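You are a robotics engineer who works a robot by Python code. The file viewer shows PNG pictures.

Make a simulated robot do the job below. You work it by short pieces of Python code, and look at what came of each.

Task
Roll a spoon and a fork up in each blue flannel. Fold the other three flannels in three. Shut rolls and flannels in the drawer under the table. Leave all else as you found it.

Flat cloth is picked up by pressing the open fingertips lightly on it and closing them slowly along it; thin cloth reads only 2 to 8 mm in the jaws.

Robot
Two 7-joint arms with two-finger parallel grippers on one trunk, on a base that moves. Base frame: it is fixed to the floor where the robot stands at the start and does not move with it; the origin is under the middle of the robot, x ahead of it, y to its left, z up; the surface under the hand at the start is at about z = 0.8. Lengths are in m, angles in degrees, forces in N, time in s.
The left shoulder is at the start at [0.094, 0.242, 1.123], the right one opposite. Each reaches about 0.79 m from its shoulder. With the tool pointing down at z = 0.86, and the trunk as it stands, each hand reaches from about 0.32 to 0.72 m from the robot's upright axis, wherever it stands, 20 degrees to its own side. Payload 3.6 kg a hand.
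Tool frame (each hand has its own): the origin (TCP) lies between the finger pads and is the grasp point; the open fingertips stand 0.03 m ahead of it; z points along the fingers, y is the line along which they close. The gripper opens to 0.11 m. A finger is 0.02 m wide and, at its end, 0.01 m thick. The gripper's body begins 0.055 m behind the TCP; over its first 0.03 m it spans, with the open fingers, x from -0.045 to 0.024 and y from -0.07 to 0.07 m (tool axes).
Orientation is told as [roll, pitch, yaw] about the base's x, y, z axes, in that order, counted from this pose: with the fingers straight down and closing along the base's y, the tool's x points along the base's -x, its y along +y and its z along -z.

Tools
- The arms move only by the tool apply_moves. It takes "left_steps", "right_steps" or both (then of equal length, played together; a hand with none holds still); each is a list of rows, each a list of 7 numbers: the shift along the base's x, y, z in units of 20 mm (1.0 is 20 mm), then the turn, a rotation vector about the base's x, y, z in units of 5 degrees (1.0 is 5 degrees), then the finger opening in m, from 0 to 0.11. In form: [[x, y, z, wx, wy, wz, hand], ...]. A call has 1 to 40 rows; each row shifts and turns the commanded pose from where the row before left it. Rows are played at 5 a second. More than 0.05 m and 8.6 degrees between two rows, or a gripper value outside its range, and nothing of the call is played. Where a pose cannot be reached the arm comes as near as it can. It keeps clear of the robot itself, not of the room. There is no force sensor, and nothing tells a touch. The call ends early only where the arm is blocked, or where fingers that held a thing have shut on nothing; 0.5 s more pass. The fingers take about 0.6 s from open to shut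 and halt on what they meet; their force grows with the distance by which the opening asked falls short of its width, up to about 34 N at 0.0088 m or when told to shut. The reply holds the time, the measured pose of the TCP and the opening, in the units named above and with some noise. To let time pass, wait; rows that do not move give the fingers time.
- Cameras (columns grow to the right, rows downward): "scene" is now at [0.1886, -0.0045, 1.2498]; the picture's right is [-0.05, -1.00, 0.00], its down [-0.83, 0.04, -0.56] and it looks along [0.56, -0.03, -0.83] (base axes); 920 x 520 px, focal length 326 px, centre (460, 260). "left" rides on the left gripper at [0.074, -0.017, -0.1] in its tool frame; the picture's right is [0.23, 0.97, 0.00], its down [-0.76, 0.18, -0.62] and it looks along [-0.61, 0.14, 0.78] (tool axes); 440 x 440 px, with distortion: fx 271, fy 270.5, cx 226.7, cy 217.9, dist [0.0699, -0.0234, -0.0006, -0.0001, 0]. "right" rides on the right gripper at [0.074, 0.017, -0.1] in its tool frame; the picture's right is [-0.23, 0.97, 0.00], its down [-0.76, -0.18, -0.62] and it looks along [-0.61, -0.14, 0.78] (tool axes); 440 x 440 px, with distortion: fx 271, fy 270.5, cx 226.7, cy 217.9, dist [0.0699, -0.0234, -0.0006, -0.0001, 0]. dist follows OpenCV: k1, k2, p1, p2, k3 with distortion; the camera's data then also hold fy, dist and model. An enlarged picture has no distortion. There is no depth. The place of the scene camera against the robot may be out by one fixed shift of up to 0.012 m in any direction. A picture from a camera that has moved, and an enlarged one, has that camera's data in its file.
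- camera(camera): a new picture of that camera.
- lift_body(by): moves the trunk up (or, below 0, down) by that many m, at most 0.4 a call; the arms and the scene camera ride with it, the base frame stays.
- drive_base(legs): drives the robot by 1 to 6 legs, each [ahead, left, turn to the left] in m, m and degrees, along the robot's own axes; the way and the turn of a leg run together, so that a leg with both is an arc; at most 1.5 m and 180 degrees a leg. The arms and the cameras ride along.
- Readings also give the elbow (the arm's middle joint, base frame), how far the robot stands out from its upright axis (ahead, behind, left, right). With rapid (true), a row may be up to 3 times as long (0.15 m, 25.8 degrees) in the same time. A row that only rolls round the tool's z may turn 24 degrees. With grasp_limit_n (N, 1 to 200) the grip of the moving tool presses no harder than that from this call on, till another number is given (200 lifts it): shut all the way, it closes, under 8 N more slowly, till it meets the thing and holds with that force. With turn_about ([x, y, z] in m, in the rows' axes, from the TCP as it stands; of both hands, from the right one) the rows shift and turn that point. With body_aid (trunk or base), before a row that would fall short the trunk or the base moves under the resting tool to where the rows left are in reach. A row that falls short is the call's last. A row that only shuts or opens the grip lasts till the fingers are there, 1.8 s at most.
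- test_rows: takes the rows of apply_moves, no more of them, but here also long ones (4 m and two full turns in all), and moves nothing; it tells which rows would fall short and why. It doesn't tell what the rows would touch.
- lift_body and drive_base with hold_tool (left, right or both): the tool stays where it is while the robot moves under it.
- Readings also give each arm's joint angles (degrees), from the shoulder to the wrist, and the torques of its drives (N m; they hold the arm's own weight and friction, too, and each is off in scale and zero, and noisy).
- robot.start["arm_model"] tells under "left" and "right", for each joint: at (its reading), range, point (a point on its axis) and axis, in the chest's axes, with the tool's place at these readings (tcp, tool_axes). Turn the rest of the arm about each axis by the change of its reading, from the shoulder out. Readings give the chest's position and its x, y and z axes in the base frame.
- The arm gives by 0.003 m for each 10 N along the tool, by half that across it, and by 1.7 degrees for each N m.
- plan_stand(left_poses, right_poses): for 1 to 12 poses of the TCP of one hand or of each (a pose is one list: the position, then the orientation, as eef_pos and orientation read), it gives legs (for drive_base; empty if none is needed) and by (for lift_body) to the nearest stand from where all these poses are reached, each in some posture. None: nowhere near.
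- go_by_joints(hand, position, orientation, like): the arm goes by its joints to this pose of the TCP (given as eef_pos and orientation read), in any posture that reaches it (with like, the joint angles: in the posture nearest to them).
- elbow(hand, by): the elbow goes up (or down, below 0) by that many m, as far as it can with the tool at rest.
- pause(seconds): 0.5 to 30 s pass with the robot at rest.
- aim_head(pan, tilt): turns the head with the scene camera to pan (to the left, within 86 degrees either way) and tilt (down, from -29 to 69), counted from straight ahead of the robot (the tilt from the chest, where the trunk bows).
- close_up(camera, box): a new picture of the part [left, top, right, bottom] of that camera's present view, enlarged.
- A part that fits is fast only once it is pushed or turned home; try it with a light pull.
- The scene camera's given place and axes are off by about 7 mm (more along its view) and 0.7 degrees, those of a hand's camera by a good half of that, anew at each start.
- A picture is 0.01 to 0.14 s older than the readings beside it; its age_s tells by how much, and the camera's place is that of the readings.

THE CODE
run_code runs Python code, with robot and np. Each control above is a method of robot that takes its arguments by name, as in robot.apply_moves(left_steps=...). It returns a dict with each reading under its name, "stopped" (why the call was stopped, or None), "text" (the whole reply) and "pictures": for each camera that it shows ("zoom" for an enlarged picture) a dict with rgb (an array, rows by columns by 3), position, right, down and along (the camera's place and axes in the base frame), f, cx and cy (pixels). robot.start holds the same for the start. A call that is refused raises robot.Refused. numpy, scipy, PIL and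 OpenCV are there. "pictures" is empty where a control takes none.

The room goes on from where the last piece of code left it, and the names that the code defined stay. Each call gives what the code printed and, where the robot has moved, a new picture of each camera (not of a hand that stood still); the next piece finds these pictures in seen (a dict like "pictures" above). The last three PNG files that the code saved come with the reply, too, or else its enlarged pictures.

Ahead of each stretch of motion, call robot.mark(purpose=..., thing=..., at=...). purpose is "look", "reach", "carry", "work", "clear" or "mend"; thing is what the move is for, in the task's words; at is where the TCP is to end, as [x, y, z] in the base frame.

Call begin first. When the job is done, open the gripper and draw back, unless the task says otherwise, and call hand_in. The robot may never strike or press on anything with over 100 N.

Request:
begin()

```text
The code runs in /workdir/runs/start0.
t: 0.0
left_eef_pos: [0.4941, 0.1115, 1.0344]
left_orientation: [-0.4, 0.2, -0.1]
left_grip_width: 0.1099
left_joint angles: [116.0, 30.0, -89.8, 99.5, 142.5, -116.4, 108.9]
left_joint torques: [14.64, -0.91, 7.17, -1.27, 0.02, -0.06, -0.17]
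left_elbow: [0.3701, 0.3728, 1.1919]
right_eef_pos: [0.3401, -0.237, 1.0081]
right_orientation: [-0.1, -0.5, 0.1]
right_grip_width: 0.1099
right_joint angles: [112.4, 64.2, -82.5, 141.2, -115.0, 119.6, -142.5]
right_joint torques: [8.07, -1.02, 5.06, -1.56, -0.04, -0.01, 0.03]
right_elbow: [0.252, -0.5099, 1.1561]
trunk travel left (down, up): [-0.24, 0.523]
robot x, y, heading: [0.0011, -0.0005, 0.2]
stands out: [0.55, 0.27, 0.44, 0.57]
chest position: [0.075, -0.0002, 1.1267]
chest axes: [[0.9783, 0.0, -0.2071], [0.0, 1.0, 0.0001], [0.2071, -0.0001, 0.9783]]
head pan, tilt: [-3.1, 56.1]
at 0 s; pictures: scene, right, left
```

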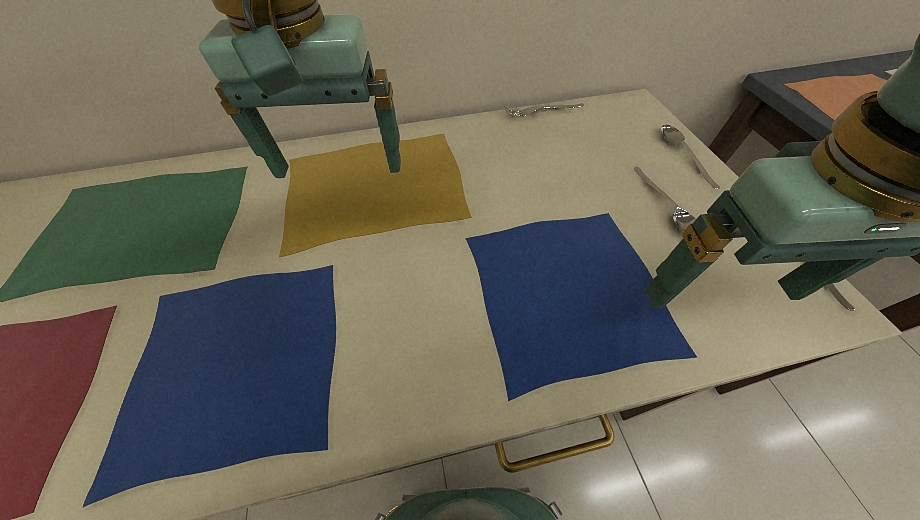

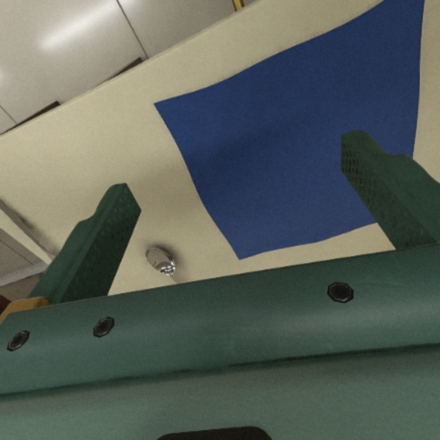

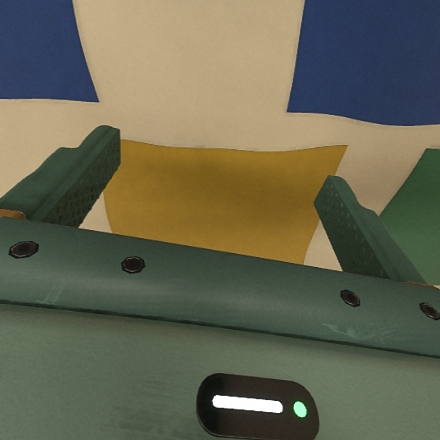

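```python
s=robot.start
for k,v in s.items():
    if k!='pictures': print(k, v)
for k,p in s['pictures'].items():
    print(k,{a:b for a,b in p.items() if a!='rgb'})
print([m for m in dir(robot) if not m.startswith('_')])
r=robot.close_up(camera='scene',box=[480,70,760,260])
r=robot.close_up(camera='scene',box=[700,220,920,400])
r=robot.close_up(camera='scene',box=[400,340,760,520])
```

```text
stopped None
text t: 0.0
left_eef_pos: [0.4941, 0.1115, 1.0344]
left_orientation: [-0.4, 0.2, -0.1]
left_grip_width: 0.1099
left_joint angles: [116.0, 30.0, -89.8, 99.5, 142.5, -116.4, 108.9]
left_joint torques: [14.64, -0.91, 7.17, -1.27, 0.02, -0.06, -0.17]
left_elbow: [0.3701, 0.3728, 1.1919]
right_eef_pos: [0.3401, -0.237, 1.0081]
right_orientation: [-0.1, -0.5, 0.1]
right_grip_width: 0.1099
right_joint angles: [112.4, 64.2, -82.5, 141.2, -115.0, 119.6, -142.5]
right_joint torques: [8.07, -1.02, 5.06, -1.56, -0.04, -0.01, 0.03]
right_elbow: [0.252, -0.5099, 1.1561]
trunk travel left (down, up): [-0.24, 0.523]
robot x, y, heading: [0.0011, -0.0005, 0.2]
stands out: [0.55, 0.27, 0.44, 0.57]
chest position: [0.075, -0.0002, 1.1267]
chest axes: [[0.9783, 0.0, -0.2071], [0.0, 1.0, 0.0001], [0.2071, -0.0001, 0.9783]]
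head pan, tilt: [-3.1, 56.1]
t 0.0
left_eef_pos [0.4941, 0.1115, 1.0344]
left_orientation [-0.4, 0.2, -0.1]
left_grip_width 0.1099
left_joint angles [116.0, 30.0, -89.8, 99.5, 142.5, -116.4, 108.9]
left_joint torques [14.64, -0.91, 7.17, -1.27, 0.02, -0.06, -0.17]
left_elbow [0.3701, 0.3728, 1.1919]
right_eef_pos [0.3401, -0.237, 1.0081]
right_orientation [-0.1, -0.5, 0.1]
right_grip_width 0.1099
right_joint angles [112.4, 64.2, -82.5, 141.2, -115.0, 119.6, -142.5]
right_joint torques [8.07, -1.02, 5.06, -1.56, -0.04, -0.01, 0.03]
right_elbow [0.252, -0.5099, 1.1561]
trunk travel left (down, up) [-0.24, 0.523]
robot x, y, heading [0.0011, -0.0005, 0.2]
stands out [0.55, 0.27, 0.44, 0.57]
chest position [0.075, -0.0002, 1.1267]
chest axes [[0.9783, 0.0, -0.2071], [0.0, 1.0, 0.0001], [0.2071, -0.0001, 0.9783]]
head pan, tilt [-3.1, 56.1]
arm_model {'left': {'at': [116.03, 30.02, -89.76, 99.49, 142.52, -116.42, 108.93], 'range': [[-66.0, 170.0], [-23.0, 147.0], [-147.0, 147.0], [2.0, 144.0], [-164.0, 164.0], [-164.0, 164.0], [-172.0, 172.0]], 'point': [[0.0193, 0.1738, 0.0002], [0.0193, 0.2418, 0.0001], [0.0921, 0.2886, 0.0358], [0.275, 0.3727, 0.1254], [0.3284, 0.2966, 0.1519], [0.3897, 0.1132, 0.1829], [0.401, 0.1128, 0.129]], 'axis': [[0.0, -1.0, 0.0001], [-0.4394, 0.0001, 0.8983], [-0.7778, -0.5004, -0.3804], [0.4413, -0.0037, -0.8974], [-0.3132, 0.9365, -0.1579], [-0.903, 0.2861, 0.3205], [-0.2041, 0.0077, 0.9789]], 'slides': [False, False, False, False, False, False, False], 'tcp': [0.4285, 0.1117, -0.0031], 'tool_axes': [[-0.979, 0.0017, -0.2041], [0.0032, 1.0, -0.0072], [0.2041, -0.0077, -0.9789]]}, 'right': {'at': [112.38, 64.17, -82.49, 141.16, -115.04, 119.57, -142.54], 'range': [[-66.0, 170.0], [-23.0, 147.0], [-147.0, 147.0], [2.0, 144.0], [-164.0, 164.0], [-164.0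, 164.0], [-172.0, 172.0]], 'point': [[0.0193, -0.1736, 0.0002], [0.0193, -0.2416, 0.0002], [0.057, -0.3259, 0.0157], [0.1676, -0.5099, 0.0655], [0.2084, -0.4269, 0.0937], [0.2422, -0.2366, 0.125], [0.2541, -0.2366, 0.0713]], 'axis': [[0.0, -1.0, 0.0001], [0.3812, -0.0001, -0.9245], [0.4028, -0.9001, 0.1662], [-0.4867, -0.0569, 0.8717], [0.1725, 0.972, 0.1597], [-0.4072, 0.6859, -0.6031], [0.2159, -0.0012, -0.9764]], 'slides': [False, False, False, False, False, False, False], 'tcp': [0.2832, -0.2368, -0.0606], 'tool_axes': [[-0.9764, -0.0016, -0.2159], [-0.0013, 1.0, -0.0015], [0.2159, -0.0012, -0.9764]]}}
scene {'position': array([ 0.1886, -0.0045,  1.2498]), 'right': array([-0.0542, -0.9985,  0.    ]), 'down': array([-0.8291,  0.045 , -0.5573]), 'along': array([ 0.5565, -0.0302, -0.8303]), 'f': 325.6, 'cx': 460.0, 'cy': 260.0, 'age_s': 0.099}
right {'position': array([ 0.2654, -0.2208,  1.1086]), 'right': array([0.226 , 0.9741, 0.0011]), 'down': array([ 0.7567, -0.1763,  0.6295]), 'along': array([ 0.6134, -0.1415, -0.777 ]), 'f': 271.0, 'cx': 226.7, 'cy': 217.9, 'fy': 270.5, 'dist': array([ 0.0699, -0.0234, -0.0006, -0.0001,  0.    ]), 'model': 'radial', 'age_s': 0.111}
left {'position': array([0.4195, 0.0951, 1.1356]), 'right': array([-0.2253,  0.9743, -0.0061]), 'down': array([0.7645, 0.1807, 0.6187]), 'along': array([ 0.604 ,  0.1348, -0.7855]), 'f': 271.0, 'cx': 226.7, 'cy': 217.9, 'fy': 270.5, 'dist': array([ 0.0699, -0.0234, -0.0006, -0.0001,  0.    ]), 'model': 'radial', 'age_s': 0.088}
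['Refused', 'start']
at 0 s; pictures: 002_zoom.png, 003_zoom.png, 004_zoom.png
```

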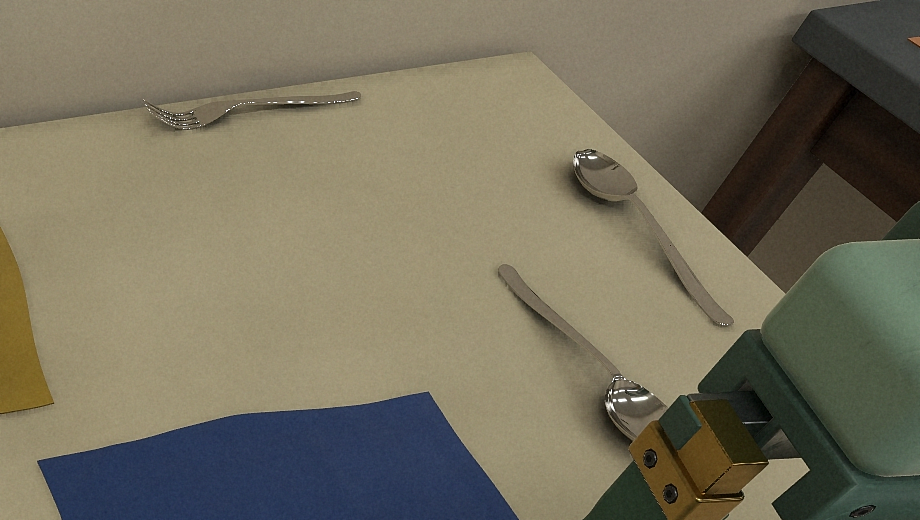

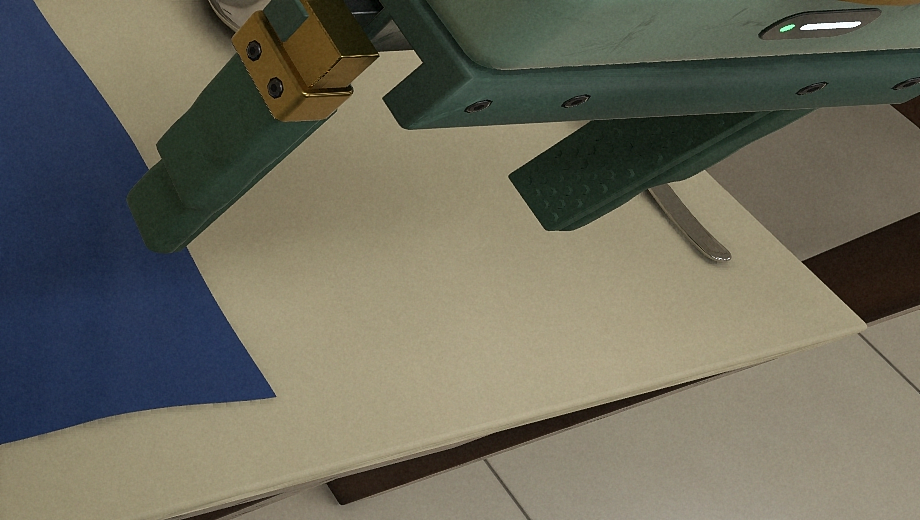

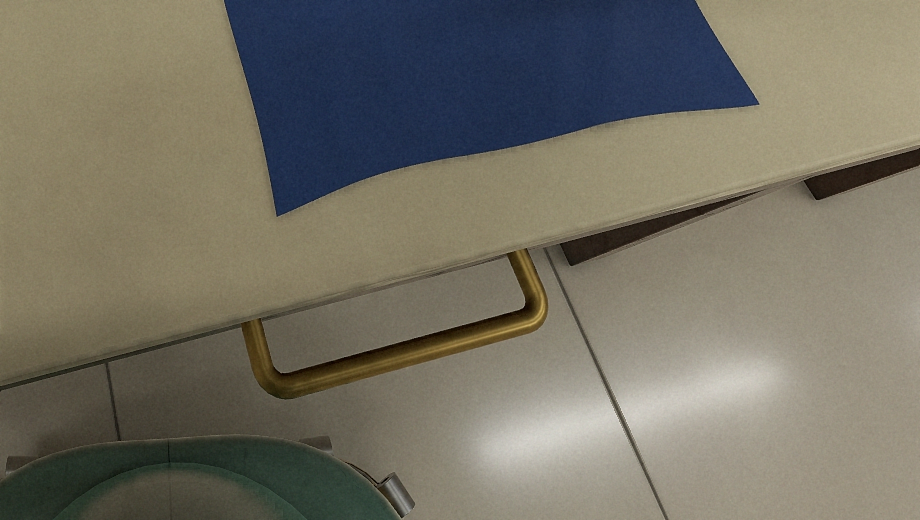

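```python
import cv2
from PIL import Image, ImageDraw
from scipy.spatial.transform import Rotation as Rot
def ray(p,u,v):
    if 'dist' in p and p.get('dist') is not None and np.any(p['dist']):
        K=np.array([[p['f'],0,p['cx']],[0,p.get('fy',p['f']),p['cy']],[0,0,1]])
        x,y=cv2.undistortPoints(np.array([[[u,v]]],float),K,np.array(p['dist'],float))[0,0]
    else:
        x=(u-p['cx'])/p['f'];y=(v-p['cy'])/p.get('fy',p['f'])
    return np.array(p['along'])+x*np.array(p['right'])+y*np.array(p['down'])
def bp(p,u,v,z=0.8):
    d=ray(p,u,v);o=np.array(p['position']);return o+d*(z-o[2])/d[2]
def proj(p,P):
    P=np.asarray(P,float);q=P-np.array(p['position'])
    Z=q@np.array(p['along']);x=q@np.array(p['right'])/Z;y=q@np.array(p['down'])/Z
    if 'dist' in p and p.get('dist') is not None and np.any(p['dist']):
        k1,k2,p1,p2,k3=p['dist'];r2=np.minimum(x*x+y*y,2.5);s=1+k1*r2+k2*r2*r2+k3*r2**3
        x,y=x*s+2*p1*x*y+p2*(r2+2*x*x),y*s+p1*(r2+2*y*y)+2*p2*x*y
    u=p['cx']+p['f']*x;v=p['cy']+p.get('fy',p['f'])*y
    u=np.where(Z>0.01,u,-1e4)
    return np.stack([u,v],-1)
def tri(obs):
    A=np.zeros((3,3));b=np.zeros(3)
    for p,u,v in obs:
        d=ray(p,u,v);d/=np.linalg.norm(d);M=np.eye(3)-np.outer(d,d);A+=M;b+=M@np.array(p['position'])
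    P=np.linalg.solve(A,b)
    return P,[np.round(proj(p,P)-[u,v],1) for p,u,v in obs]
def ortho(p,xr=(0.1,0.95),yr=(-0.75,0.85),z=0.8,res=0.0015,name=None,grid=0.1):
    xs=np.arange(xr[1],xr[0],-res);ys=np.arange(yr[1],yr[0],-res)
    Y,X=np.meshgrid(ys,xs);P=np.stack([X,Y,np.full_like(X,z)],-1)
    uv=proj(p,P).astype(np.float32)
    im=cv2.remap(np.ascontiguousarray(p['rgb']),uv[...,0],uv[...,1],cv2.INTER_LINEAR)
    raw=im.copy()
    if name:
        I=Image.fromarray(im);D=ImageDraw.Draw(I,'RGBA')
        for x in np.arange(np.ceil(xr[0]/grid)*grid,xr[1],grid):
            v=(xr[1]-x)/res;D.line([(0,v),(I.width,v)],fill=(255,255,255,70));D.text((2,v),f'{x:.2f}',fill=(255,255,0,255))
        for y in np.arange(np.ceil(yr[0]/grid)*grid,yr[1],grid):
            u=(yr[1]-y)/res;D.line([(u,0),(u,I.height)],fill=(255,255,255,70));D.text((u+2,2),f'{y:.2f}',fill=(255,255,0,255))
        I.save(name)
    return raw
S0=s['pictures']['scene'];R0=s['pictures']['right'];L0=s['pictures']['left']
ortho(S0,name='o0.png')
robot.mark(purpose='look',thing='flannels on the table',at=s['left_eef_pos'])
r=robot.aim_head(pan=35,tilt=52)
print(r['text']); print(r['pictures'].keys())
S1=robot.camera(camera='scene')['pictures']['scene']
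ortho(S1,name='o1.png',yr=(-0.5,1.1))
```

```text
t: 1.4
left_eef_pos: [0.4944, 0.1115, 1.0344]
left_orientation: [-0.4, 0.2, -0.1]
left_grip_width: 0.1099
left_joint angles: [116.0, 30.0, -89.8, 99.4, 142.6, -116.5, 108.9]
left_joint torques: [14.82, -1.11, 7.09, -1.15, 0.02, -0.06, -0.16]
left_elbow: [0.3701, 0.3719, 1.192]
right_eef_pos: [0.3399, -0.2371, 1.0085]
right_orientation: [-0.1, -0.4, 0.1]
right_grip_width: 0.1099
right_joint angles: [112.4, 64.2, -82.5, 141.2, -115.0, 119.6, -142.6]
right_joint torques: [8.07, -1.26, 4.98, -1.61, -0.01, -0.01, 0.01]
right_elbow: [0.252, -0.5099, 1.1561]
trunk travel left (down, up): [-0.24, 0.523]
robot x, y, heading: [0.0011, -0.0005, 0.2]
stands out: [0.55, 0.27, 0.44, 0.57]
chest position: [0.075, -0.0002, 1.1267]
chest axes: [[0.9783, 0.0, -0.2071], [0.0, 1.0, 0.0001], [0.2071, -0.0001, 0.9783]]
head pan, tilt: [34.9, 52.1]
dict_keys([])
at 1 s; pictures: scene, o0.png, o1.png
```

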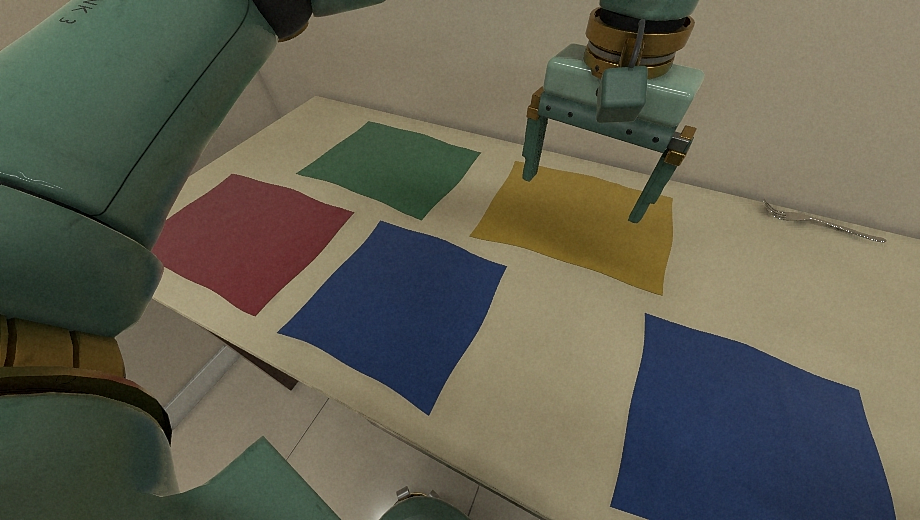

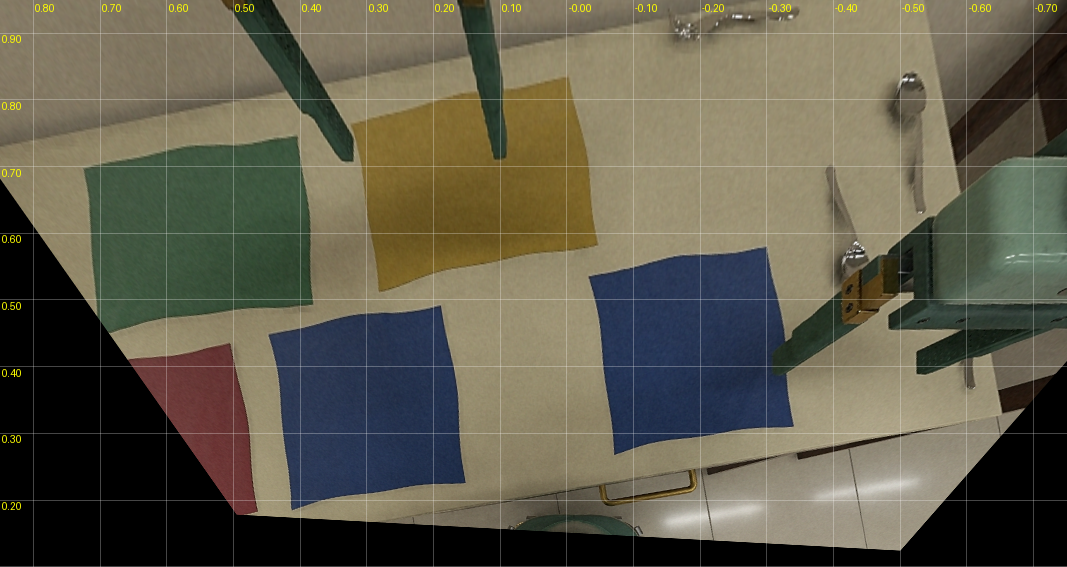

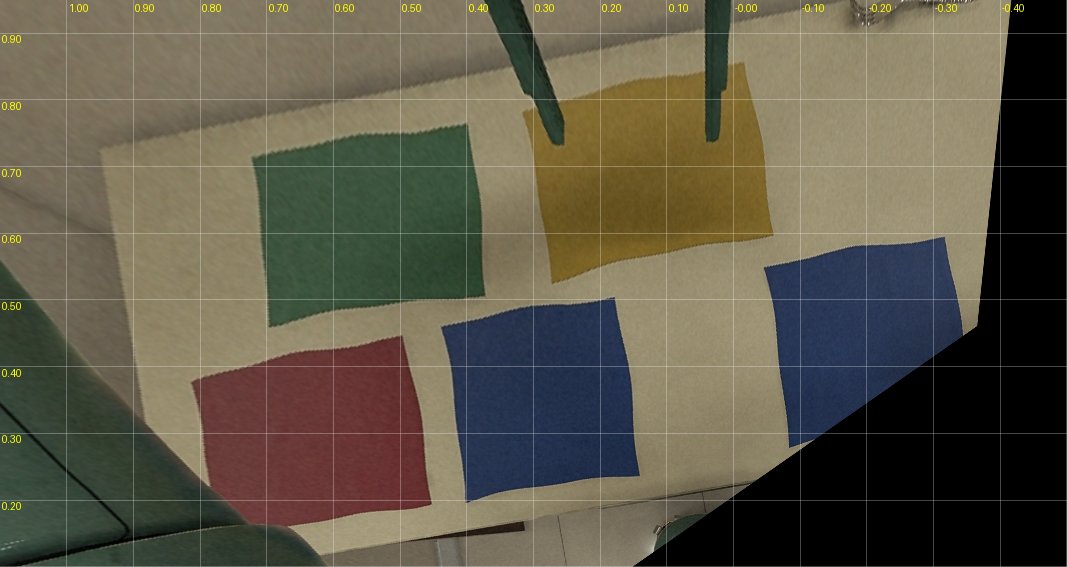

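```python
def save(p,name): Image.fromarray(p['rgb']).save(name)
def zoom(cam,box): return robot.close_up(camera=cam,box=box)['pictures']['zoom']
Z=zoom('scene',[260,200,540,430]); save(Z,'z1.png'); print({a:b for a,b in Z.items() if a!='rgb'},Z['rgb'].shape)
robot.mark(purpose='look',thing='spoons and forks',at=s['right_eef_pos'])
r=robot.aim_head(pan=-30,tilt=50)
S2=robot.camera(camera='scene')['pictures']['scene']
ortho(S2,name='o2.png',xr=(0.2,1.05),yr=(-0.9,0.4),res=0.0012)
```

```text
{'position': array([0.1782, 0.05  , 1.2558]), 'right': array([ 5.726e-01, -8.198e-01, -4.000e-04]), 'down': array([-0.6471, -0.4517, -0.6142]), 'along': array([ 0.5033,  0.352 , -0.7892]), 'f': 736.2, 'cx': 595.7, 'cy': 135.7, 'age_s': 0.106} (520, 920, 3)
at 3 s; pictures: scene, z1.png, o2.png
```

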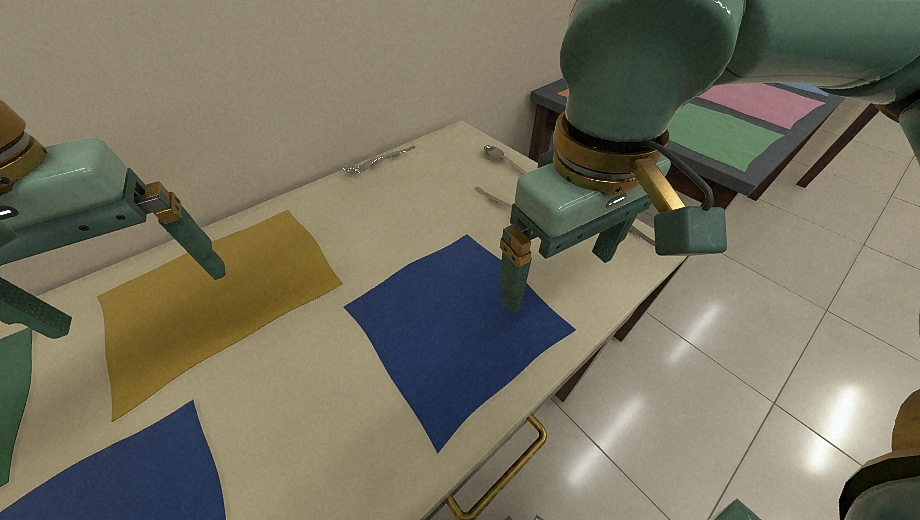

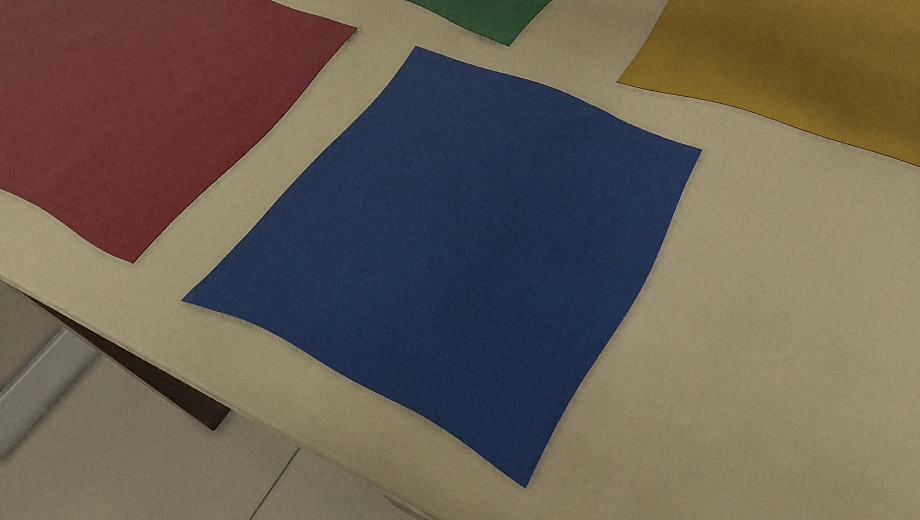

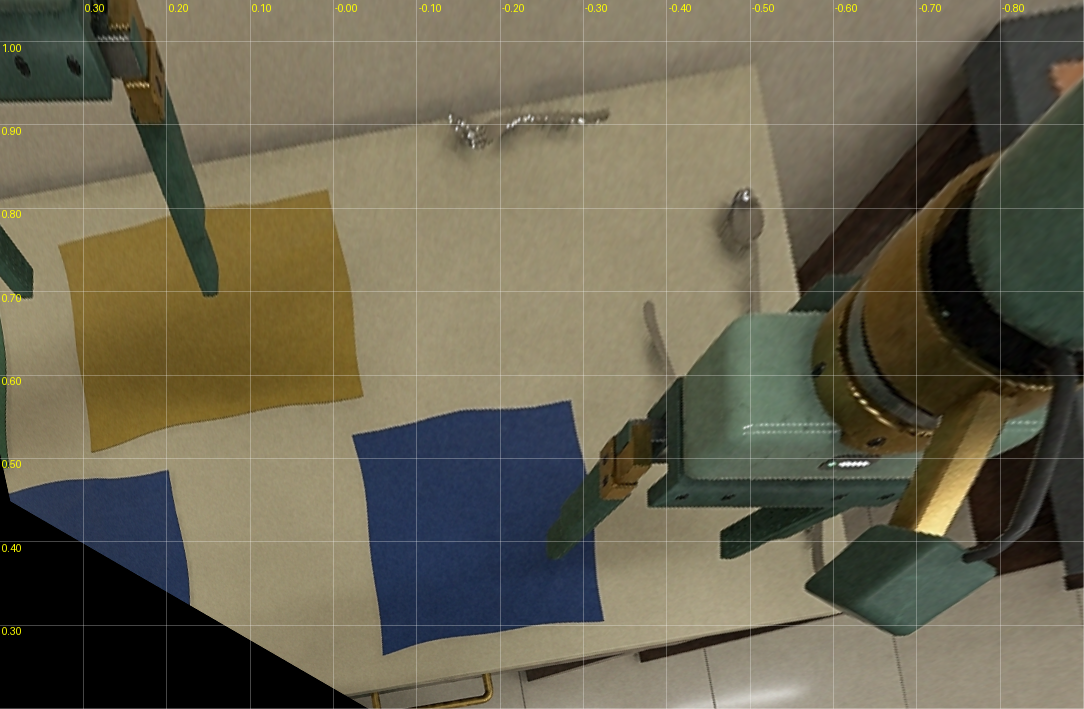

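```python
Z=zoom('scene',[620,50,880,220]); save(Z,'z1.png')
def crops(p,pts,name,h=12,k=10):
    ims=[]
    for (u,v) in pts:
        u0,v0=int(round(u))-h,int(round(v))-h
        I=Image.fromarray(p['rgb']).crop((u0,v0,u0+2*h+1,v0+2*h+1)).resize(((2*h+1)*k,)*2,Image.BICUBIC)
        D=ImageDraw.Draw(I);cu,cv=(u-u0+.5)*k,(v-v0+.5)*k
        D.ellipse([cu-3,cv-3,cu+3,cv+3],outline=(255,0,0));D.text((2,2),f'{u:.1f},{v:.1f}',fill=(255,255,0));ims.append(np.array(I))
    return ims
def sheet(ims,name,n=6):
    while len(ims)%n: ims.append(np.zeros_like(ims[0]))
    Image.fromarray(np.vstack([np.hstack(ims[i:i+n]) for i in range(0,len(ims),n)])).save(name)
def refine_corner(p,u,v,R=9):
    # fit the two edges that meet at a cloth corner
    im=cv2.GaussianBlur(p['rgb'].astype(np.float32),(0,0),0.5)
    k=8;u0,v0=int(u)-R-3,int(v)-R-3
    c=im[max(v0,0):v0+2*R+7,max(u0,0):u0+2*R+7]
    if v0<0 or u0<0: return (u,v)
    c=cv2.resize(c,None,fx=k,fy=k,interpolation=cv2.INTER_CUBIC)
    X=c.reshape(-1,3)
    _,lab,cen=cv2.kmeans(X,2,None,(3,20,0.1),3,cv2.KMEANS_PP_CENTERS)
    lab=lab.reshape(c.shape[:2]);m=(lab==(1 if lab.mean()<0.5 else 0)).astype(np.uint8)
    cs,_=cv2.findContours(m,cv2.RETR_EXTERNAL,cv2.CHAIN_APPROX_NONE);cc=max(cs,key=len)[:,0,:].astype(float)
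    q=(cc+.5)/k-.5+[u0,v0];d=np.linalg.norm(q-[u,v],axis=1);q=q[(d>2.5)&(d<R)]
    a=(q-[u,v]);a/=np.linalg.norm(a,axis=1)[:,None]
    _,l,_=cv2.kmeans(a.astype(np.float32),2,None,(3,20,0.01),3,cv2.KMEANS_PP_CENTERS);l=l.ravel()
    A=[];b=[]
    for i in (0,1):
        w=q[l==i];mu=w.mean(0);n=np.linalg.svd(w-mu)[2][1];A.append(n);b.append(n@mu)
    return tuple(np.linalg.solve(A,b))
views={'S0':S0,'S1':S1,'S2':S2,'R0':R0,'L0':L0}
obs={'S0':{'b1FL':(466,238),'b1FR':(609,213),'b1NR':(697,357),'b1NL':(508,401),'b2FL':(160,296),'b2FR':(333,265),'b2NR':(328,450),'b2NL':(83,506),'yNL':(279,257),'yNR':(471,218),'yFR':(444,134),'gNR':(214,270),'gFR':(247,167),'gFL':(73,189),'rFR':(116,306)},
'S1':{'b1FL':(645,313),'b1FR':(858,390),'b1NL':(610,507),'b2FL':(380,221),'b2FR':(507,266),'b2NR':(429,415),'b2NL':(277,333),'yNL':(470,236),'yNR':(662,295),'yFR':(673,197),'gNR':(422,220),'gFR':(481,152),'gFL':(369,121),'gNL':(297,173),'rFR':(354,212),'rNR':(255,316),'rFL':(233,174)},
'S2':{'b1FL':(343,307),'b1FR':(467,234),'b1NR':(576,329),'b1NL':(438,453),'b2FR':(193,400),'yNL':(113,421),'yNR':(342,284),'yFR':(289,210),'yFL':(97,296)},
'R0':{'b1NR':(154,103),'b1FR':(239,260)},
'L0':{'b1FL':(99,102),'b2FR':(286,112),'yNL':(348,145)}}
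ims=[]
for k in obs:
    for n,(u,v) in obs[k].items():
        uu,vv=refine_corner(views[k],u,v)
        if np.hypot(uu-u,vv-v)<2.5: obs[k][n]=(uu,vv)
        else: print('kept',k,n,uu,vv)
    ims+=crops(views[k],list(obs[k].values()),None,h=8,k=8)
sheet(ims,'c.png',n=9)
```

```text
at 3 s; pictures: z1.png, c.png
```

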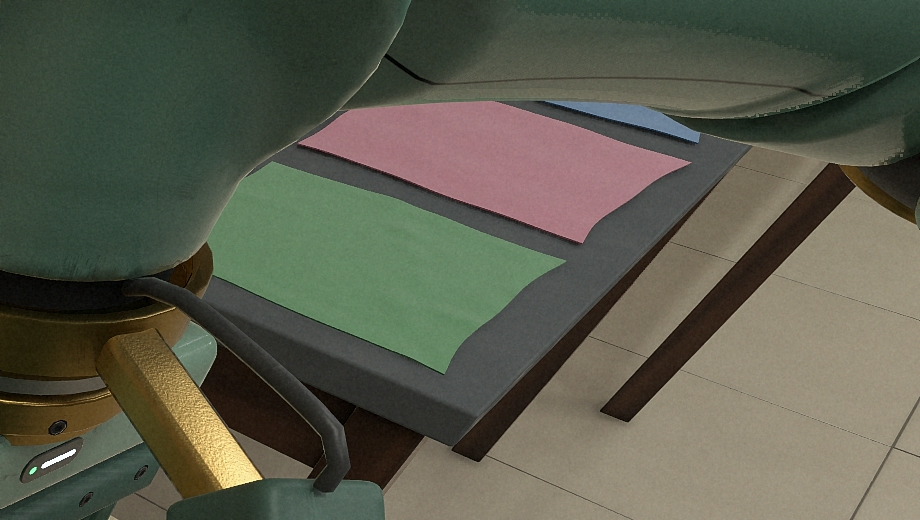

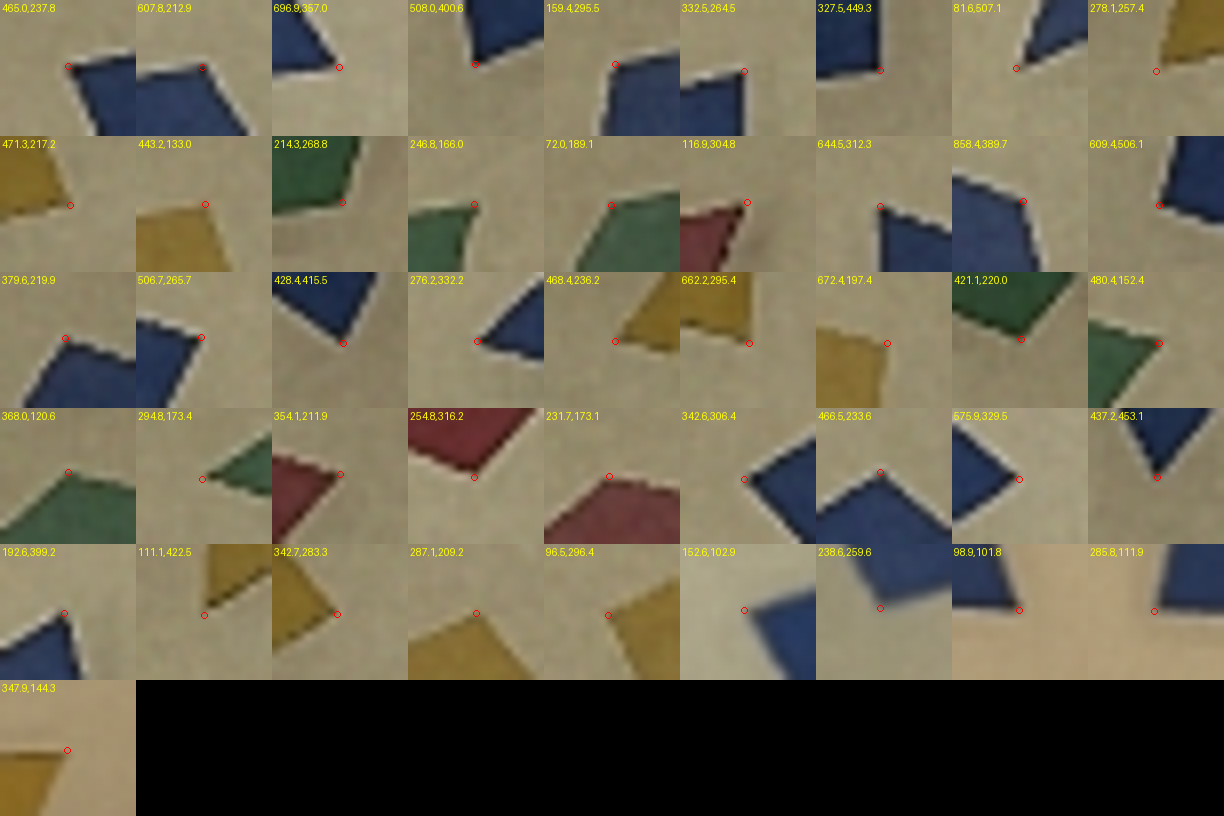

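```python
from scipy.optimize import least_squares
CAL={'scene':np.zeros(9),'left':np.zeros(6),'right':np.zeros(6)}
def cal(p,cam,c=None,heading=0.0):
    c=CAL[cam] if c is None else c
    M=np.stack([p['right'],p['down'],p['along']],1)
    q=dict(p);M2=M@Rot.from_rotvec(c[:3]).as_matrix()
    q['position']=np.array(p['position'])+M@c[3:6]
    if cam=='scene': q['position']=q['position']+Rot.from_euler('z',heading,degrees=True).apply(c[6:9])
    q['right'],q['down'],q['along']=M2.T
    return q
camof={'S':'scene','R':'right','L':'left'}
heads={k:0.2 for k in views}
def BA(verbose=True,zsig=0.02):
    names=sorted({n for k in obs for n in obs[k]})
    x0=[]
    for n in names:
        k=[k for k in obs if n in obs[k]][0];x0+=list(bp(views[k],*obs[k][n])[:2])
    x0=np.r_[np.zeros(21),0.8,x0]
    sig=np.r_[[0.008]*3,0.004,0.004,0.008,[0.005]*3,([0.005]*3+[0.003]*3)*2]
    def f(x):
        C={'scene':x[:9],'left':x[9:15],'right':x[15:21]};out=[x[:21]/sig,[(x[21]-0.8)/zsig]]
        for k in obs:
            cam=camof[k[0]];q=cal(views[k],cam,C[cam],heads[k])
            for n,uv in obs[k].items():
                i=names.index(n);out.append((proj(q,[x[22+2*i],x[23+2*i],x[21]])-0.5-uv)/(0.7 if cam=='scene' else 1.2))
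        return np.concatenate(out)
    r=least_squares(f,x0,loss='soft_l1');x=r.x
    cov=np.linalg.inv(r.jac.T@r.jac)
    if verbose:
        print('z',x[21],'+-',cov[21,21]**.5,'rms',np.sqrt(np.mean(r.fun[22:]**2)))
        print(np.round(x[:9],4),np.round(x[9:15],4),np.round(x[15:21],4))
    return x,{n:x[22+2*i:24+2*i] for i,n in enumerate(names)}
x,PT=BA()
for n in PT: print(n,np.round(PT[n],4))
```

```text
z 0.8091976773500964 +- 0.006213732561887068 rms 0.19837246473587136
[ 0.009  -0.0155  0.008  -0.0047 -0.003   0.0175  0.0089 -0.0059 -0.0025] [-0.0014  0.002  -0.0008  0.0014  0.0025 -0.0015] [ 0.0027 -0.0017  0.0017 -0.0005 -0.0045  0.0001]
b1FL [ 0.5441 -0.0255]
b1FR [ 0.5832 -0.2765]
b1NL [ 0.2895 -0.0621]
b1NR [ 0.3286 -0.3137]
b2FL [0.4644 0.4382]
b2FR [0.5044 0.1865]
b2NL [0.2099 0.4016]
b2NR [0.2493 0.1496]
gFL [0.7119 0.7178]
gFR [0.7546 0.3994]
gNL [0.4645 0.6922]
gNR [0.508  0.3728]
rFL [0.3873 0.8098]
rFR [0.4526 0.4946]
rNR [0.2079 0.4511]
yFL [0.7697 0.3196]
yFR [0.8338 0.0037]
yNL [0.5242 0.2768]
yNR [ 0.589  -0.0392]
at 3 s; pictures: none, as the robot has not moved
```

```python
CAL={'scene':x[:9],'left':x[9:15],'right':x[15:21]};ZT=x[21]
c0=cal(S0,'scene');c1=cal(S1,'scene');c2=cal(S2,'scene')
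ortho(c0,name='o0.png',xr=(0.1,1.05),yr=(-0.75,0.6),z=ZT,res=0.0012)
print('front edge',bp(c0,200,519,ZT),bp(c0,901,335,ZT),bp(c0,600,414,ZT))
print('back',bp(c0,646,89,ZT),bp(c0,0,182,ZT),bp(c1,316,96,ZT))
print('handle',tri([(c0,510,468),(c2,466,516)]),tri([(c0,611,440),(c2,544,438)]))
AM=robot.start['arm_model']
def fk(hand,q,full=False):
    m=AM[hand];R=np.eye(3);t=np.zeros(3);pts=[];axs=[]
    for i in range(7):
        a=np.array(m['axis'][i]);a=a/np.linalg.norm(a);p=np.array(m['point'][i])
        pts.append(R@p+t);axs.append(R@a)
        Ri=Rot.from_rotvec(a*np.radians(q[i]-m['at'][i])).as_matrix()
        t=t+R@(p-Ri@p);R=R@Ri
    P=R@np.array(m['tcp'])+t;T=R@np.array(m['tool_axes']).T
    return (P,T,np.array(pts),np.array(axs)) if full else (P,T)
R_DOWN=np.diag([-1.,1,-1])
def ori2R(o): return Rot.from_euler('xyz',o,degrees=True).as_matrix()@R_DOWN
def R2ori(R): return Rot.from_matrix(R@R_DOWN.T).as_euler('xyz',degrees=True)
Cp=np.array(s['chest position']);Ca=np.array(s['chest axes']).T
for h in('left','right'):
    P,T,pts,axs=fk(h,s[h+'_joint angles'],True);print(Cp+Ca@P,R2ori(Ca@T));print(np.round(Cp+pts@Ca.T,3))
    P,T,pts,axs=fk(h,[0]*7,True);print(np.round(pts,3),np.round(axs,2),P,np.round(T,2))
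```

```text
front edge [0.19358325 0.27172436 0.80919768] [ 0.34232577 -0.59525875  0.80919768] [ 0.26912587 -0.16855247  0.80919768]
back [ 0.9742132  -0.49068423  0.80919768] [0.74419337 0.8775036  0.80919768] [0.72910249 0.9453562  0.80919768]
handle (array([ 0.22456549, -0.06309129,  0.73557925]), [array([-0. , -1.6]), array([0.6, 1.6])]) (array([ 0.24614901, -0.20017894,  0.73990943]), [array([0.1, 0.6]), array([-0.3, -0.5])])
[0.49345698 0.11143712 1.03448898] [-0.40466648  0.21232295 -0.13566443]
[[0.094 0.174 1.123]
 [0.094 0.242 1.123]
 [0.173 0.288 1.143]
 [0.37  0.372 1.192]
 [0.428 0.296 1.207]
 [0.494 0.113 1.224]
 [0.494 0.112 1.169]]
[[ 0.019  0.174  0.   ]
 [ 0.019  0.242  0.   ]
 [ 0.019  0.242 -0.093]
 [ 0.049  0.242 -0.312]
 [ 0.02   0.242 -0.404]
 [ 0.02   0.242 -0.6  ]
 [ 0.02   0.242 -0.655]] [[ 0.   -1.    0.  ]
 [ 1.    0.    0.  ]
 [-0.    0.    1.  ]
 [-0.   -1.    0.  ]
 [-0.    0.    1.  ]
 [-0.   -0.87  0.5 ]
 [-0.   -0.    1.  ]] [ 0.01974949  0.24161455 -0.78983183] [[-1.  0.  0.]
 [ 0.  1.  0.]
 [-0.  0. -1.]]
[ 0.33915551 -0.23711949  1.00873324] [-0.08134716 -0.46963287  0.04850034]
[[ 0.094 -0.174  1.123]
 [ 0.094 -0.242  1.123]
 [ 0.134 -0.326  1.13 ]
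 [ 0.252 -0.51   1.156]
 [ 0.298 -0.427  1.175]
 [ 0.338 -0.237  1.199]
 [ 0.338 -0.237  1.144]]
[[ 0.019 -0.174  0.   ]
 [ 0.019 -0.242  0.   ]
 [ 0.019 -0.242 -0.093]
 [ 0.049 -0.242 -0.312]
 [ 0.02  -0.242 -0.404]
 [ 0.02  -0.242 -0.6  ]
 [ 0.02  -0.242 -0.655]] [[ 0.   -1.    0.  ]
 [-1.   -0.   -0.  ]
 [ 0.   -0.   -1.  ]
 [-0.   -1.    0.  ]
 [ 0.   -0.   -1.  ]
 [ 0.   -0.87 -0.5 ]
 [ 0.   -0.   -1.  ]] [ 0.01957836 -0.24176115 -0.78995117] [[-1.  0.  0.]
 [-0.  1. -0.]
 [-0. -0. -1.]]
at 3 s; pictures: o0.png
```

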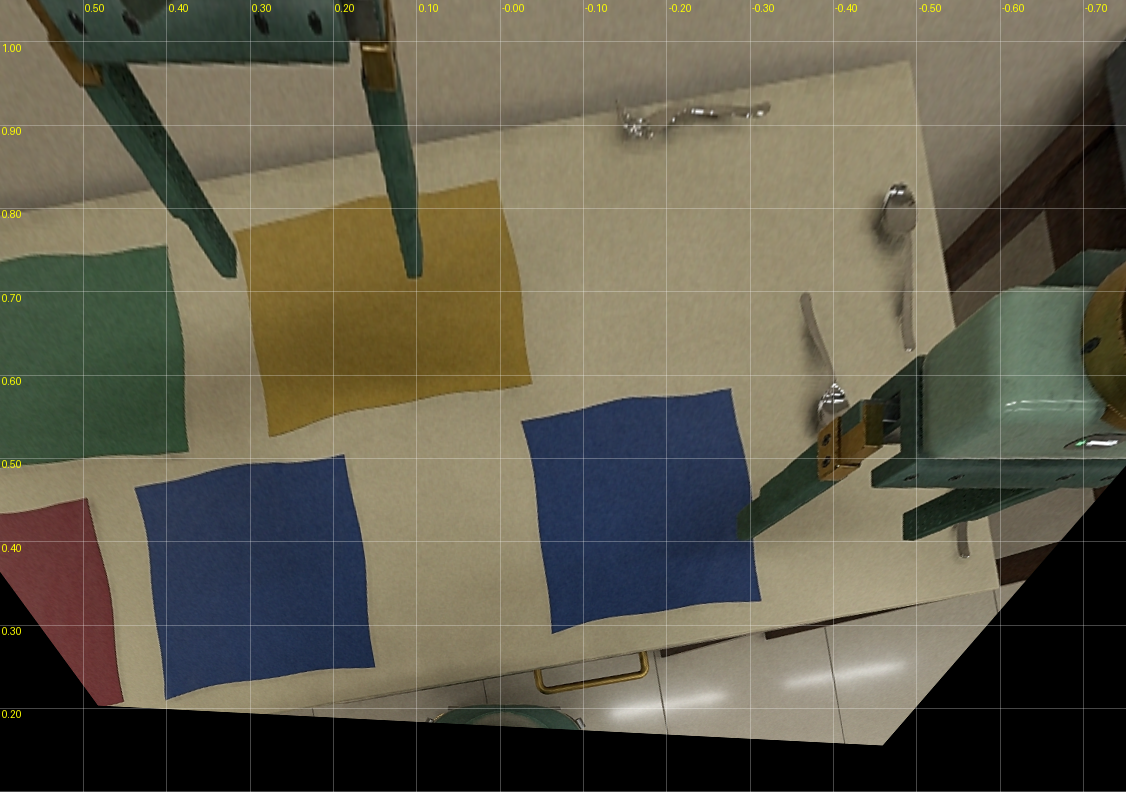

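```python
TH=9.7;RT=Rot.from_euler('z',TH,degrees=True).as_matrix()
def W(u,v,z): return RT@np.array([u,v,z],float)
def Tb(P): return RT.T@np.asarray(P,float)
def TR(yaw=0,tu=0,tv=0):
    # table-frame orientation: yaw about z; tv>0 leans the body away from the robot; tu>0 leans the body to the right
    return RT@Rot.from_euler('y',tv,degrees=True).as_matrix()@Rot.from_euler('x',tu,degrees=True).as_matrix()@Rot.from_euler('z',yaw,degrees=True).as_matrix()@R_DOWN
for tv in (0,-15,-25,-35):
    pose=list(W(0.853,-0.39,0.835))+list(R2ori(TR(-90,0,tv)))
    try: print(tv,robot.plan_stand(right_poses=[pose])['text'][:600])
    except Exception as e: print(e)
Z=zoom('scene',[440,60,620,200]); save(Z,'z1.png')
Z2=zoom('scene',[330,120,440,190]); save(Z2,'z2.png')
Z3=zoom('right',[0,0,440,440]); save(Z3,'z3.png')
```

```text
0 legs: [[0.15, -0.15, 0.0], [0.0, 0.0, 60.0]]
by: 0.0
-15 legs: [[0.15, -0.15, 0.0], [0.0, 0.0, 60.0]]
by: 0.0
-25 legs: [[0.15, -0.15, 0.0], [0.0, 0.0, 30.0]]
by: 0.0
-35 legs: [[0.15, -0.15, 0.0], [0.0, 0.0, 30.0]]
by: 0.0
at 3 s; pictures: scene, z1.png, z2.png, z3.png
```

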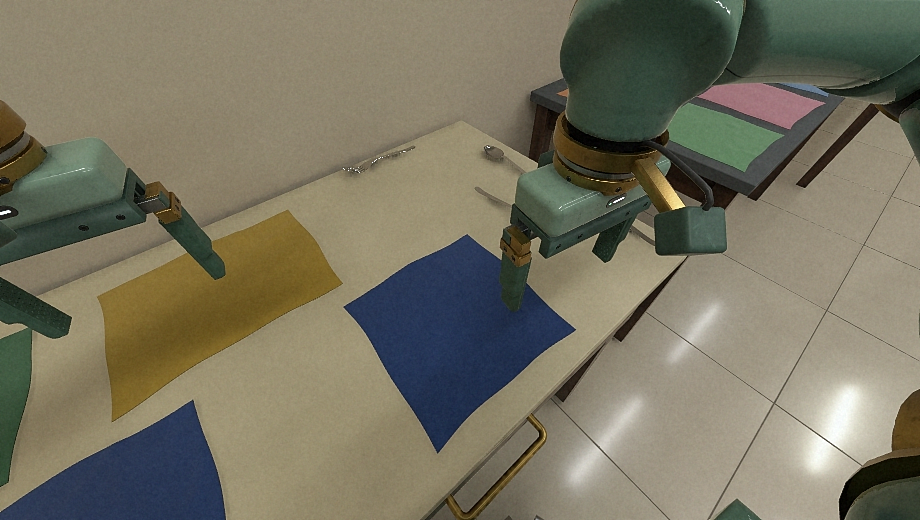

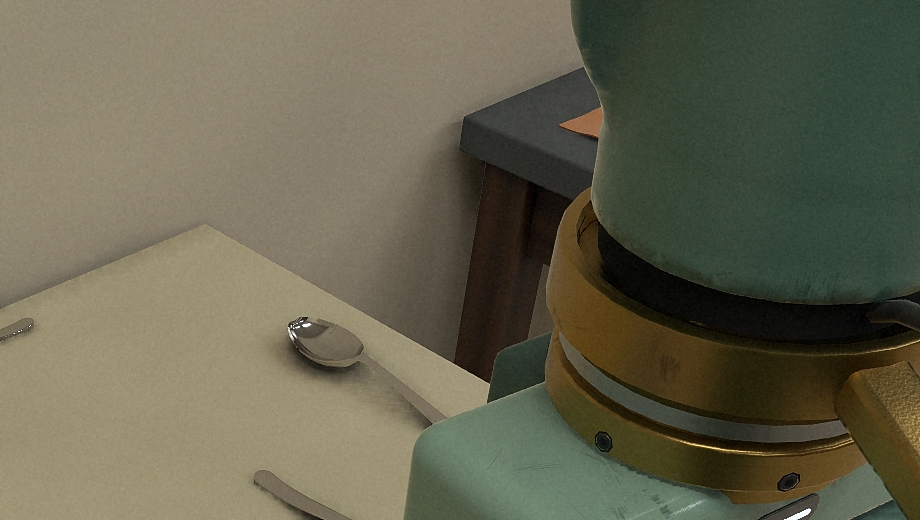

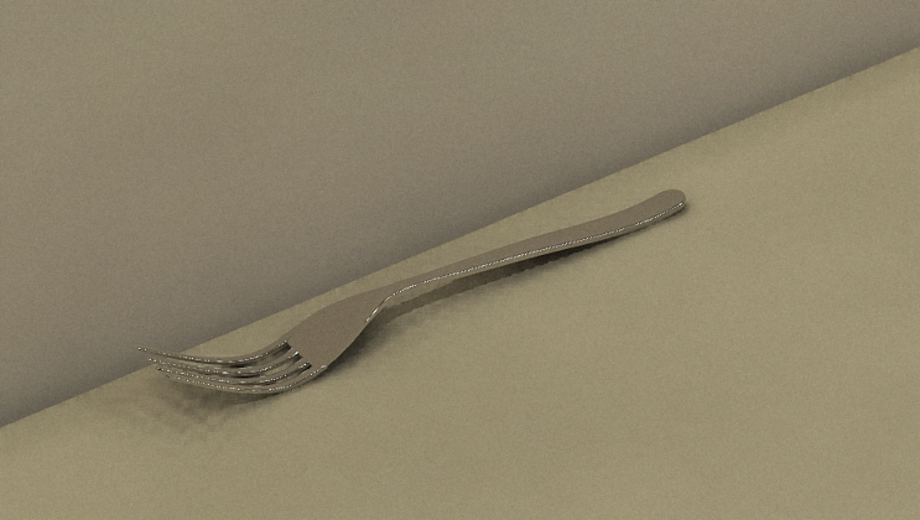

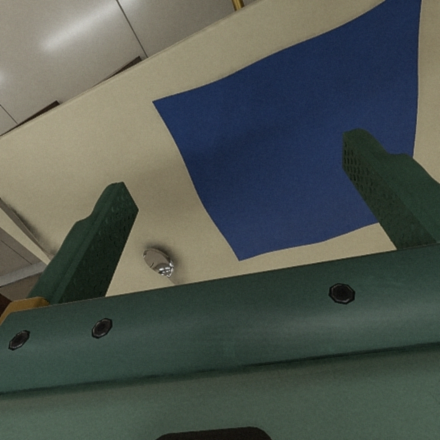

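```python
ST=r
def pose(h,st=None):
    st=st or ST; return np.array(st[h+'_eef_pos']),ori2R(st[h+'_orientation'])
def row(P0,R0_,P1,R1,g):
    return list((P1-P0)/0.02)+list(np.degrees(Rot.from_matrix(R1@R0_.T).as_rotvec())/5)+[g]
P0,Rr=pose('right')
for u,v,tv,yaw in [(0.85,-0.25,0,-90),(0.85,-0.25,-20,-90),(0.8,-0.25,-20,-90),(0.75,-0.25,0,-90),(0.7,-0.25,0,-90)]:
    t=robot.test_rows(right_steps=[row(P0,Rr,W(u,v,0.835),TR(yaw,0,tv),0.04)]);print(u,v,tv,t['text'])
robot.mark(purpose='look',thing='room between robot and table',at=s['right_eef_pos'])
ST=robot.aim_head(pan=-10,tilt=69)
S3=robot.camera(camera='scene')['pictures']['scene'];c3=cal(S3,'scene')
print(tri([(c0,407,497),(c1,404,493)]))
```

```text
0.85 -0.25 0 right hand would fall short: row 1 (row 1: the arm is stretched; short by 0.205 m and 28.0 degrees; no clear posture reaches the last pose from here; it does with the base 0.2 m ahead and 0.0 to the left and the trunk moved by -0.15; with body_aid the robot looks for a place from which the rows are in reach)
0.85 -0.25 -20 right hand would fall short: row 1 (row 1: the arm is stretched; short by 0.156 m and 22.0 degrees; no clear posture reaches the last pose from here; it does with the base 0.2 m ahead and 0.0 to the left; with body_aid the robot looks for a place from which the rows are in reach)
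0.8 -0.25 -20 right hand would fall short: row 1 (row 1: the arm is stretched; short by 0.102 m and 16.0 degrees; the last pose is in reach with the trunk moved by -0.2 m; with body_aid the robot looks for a place from which the rows are in reach)
0.75 -0.25 0 right hand would fall short: row 1 (row 1: the arm is stretched; short by 0.105 m and 17.0 degrees; no clear posture reaches the last pose from here; it does with the base 0.1 m ahead and 0.0 to the left and the trunk moved by -0.15; with body_aid the robot looks for a place from which the rows are in reach)
0.7 -0.25 0 right hand would fall short: row 1 (row 1: the arm is stretched; short by 0.054 m and 10.0 degrees; the last pose is in reach with the trunk moved by -0.15 m; with body_aid the robot looks for a place from which the rows are in reach)
(array([ 0.2370809 , -0.12366033,  2.19956536]), [array([-1.0407e+04,  2.6000e+00]), array([-10404. ,    -10.8])])
at 4 s; pictures: scene
```

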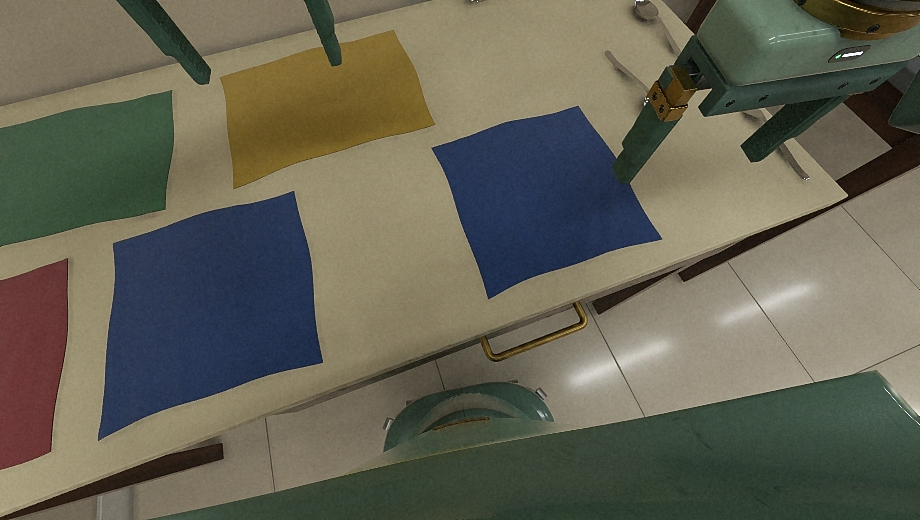

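```python
Z=zoom('scene',[340,280,660,470]); save(Z,'z1.png')
a=Image.fromarray(S0['rgb']).crop((360,470,580,520)).resize((880,200),Image.BICUBIC)
b=Image.fromarray(S1['rgb']).crop((330,470,550,520)).resize((880,200),Image.BICUBIC)
c=Image.fromarray(S2['rgb']).crop((400,470,620,520)).resize((880,200),Image.BICUBIC)
d=Image.fromarray(S3['rgb']).crop((360,370,580,450)).resize((880,320),Image.BICUBIC)
Image.fromarray(np.vstack([np.array(i) for i in (a,b,c,d)])).save('c.png')
for k in (c0,c1,c2,c3): print(np.round(k['position'],3))
for z in (0.0,0.3,0.5,0.7): print(z,[np.round(bp(c3,*uv,z),3) for uv in [(385,448),(387,425),(480,382),(541,395),(553,420)]])
print('chest edge',[np.round(bp(c3,*uv,1.15),3) for uv in [(150,519),(500,430),(878,372)]])
```

```text
[ 0.21  -0.006  1.234]
[0.195 0.056 1.241]
[ 0.207 -0.054  1.245]
[ 0.188 -0.014  1.216]
0.0 [array([0.062, 0.28 , 0.   ]), array([0.129, 0.267, 0.   ]), array([ 0.205, -0.067,  0.   ]), array([ 0.127, -0.265,  0.   ]), array([ 0.045, -0.283,  0.   ])]
0.3 [array([0.093, 0.208, 0.3  ]), array([0.143, 0.198, 0.3  ]), array([ 0.201, -0.054,  0.3  ]), array([ 0.142, -0.203,  0.3  ]), array([ 0.08 , -0.217,  0.3  ])]
0.5 [array([0.114, 0.159, 0.5  ]), array([0.153, 0.152, 0.5  ]), array([ 0.198, -0.045,  0.5  ]), array([ 0.152, -0.162,  0.5  ]), array([ 0.104, -0.173,  0.5  ])]
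0.7 [array([0.134, 0.111, 0.7  ]), array([0.163, 0.105, 0.7  ]), array([ 0.195, -0.036,  0.7  ]), array([ 0.162, -0.12 ,  0.7  ]), array([ 0.127, -0.128,  0.7  ])]
chest edge [array([0.177, 0.042, 1.15 ]), array([ 0.18 , -0.019,  1.15 ]), array([ 0.177, -0.091,  1.15 ])]
at 4 s; pictures: z1.png, c.png
```

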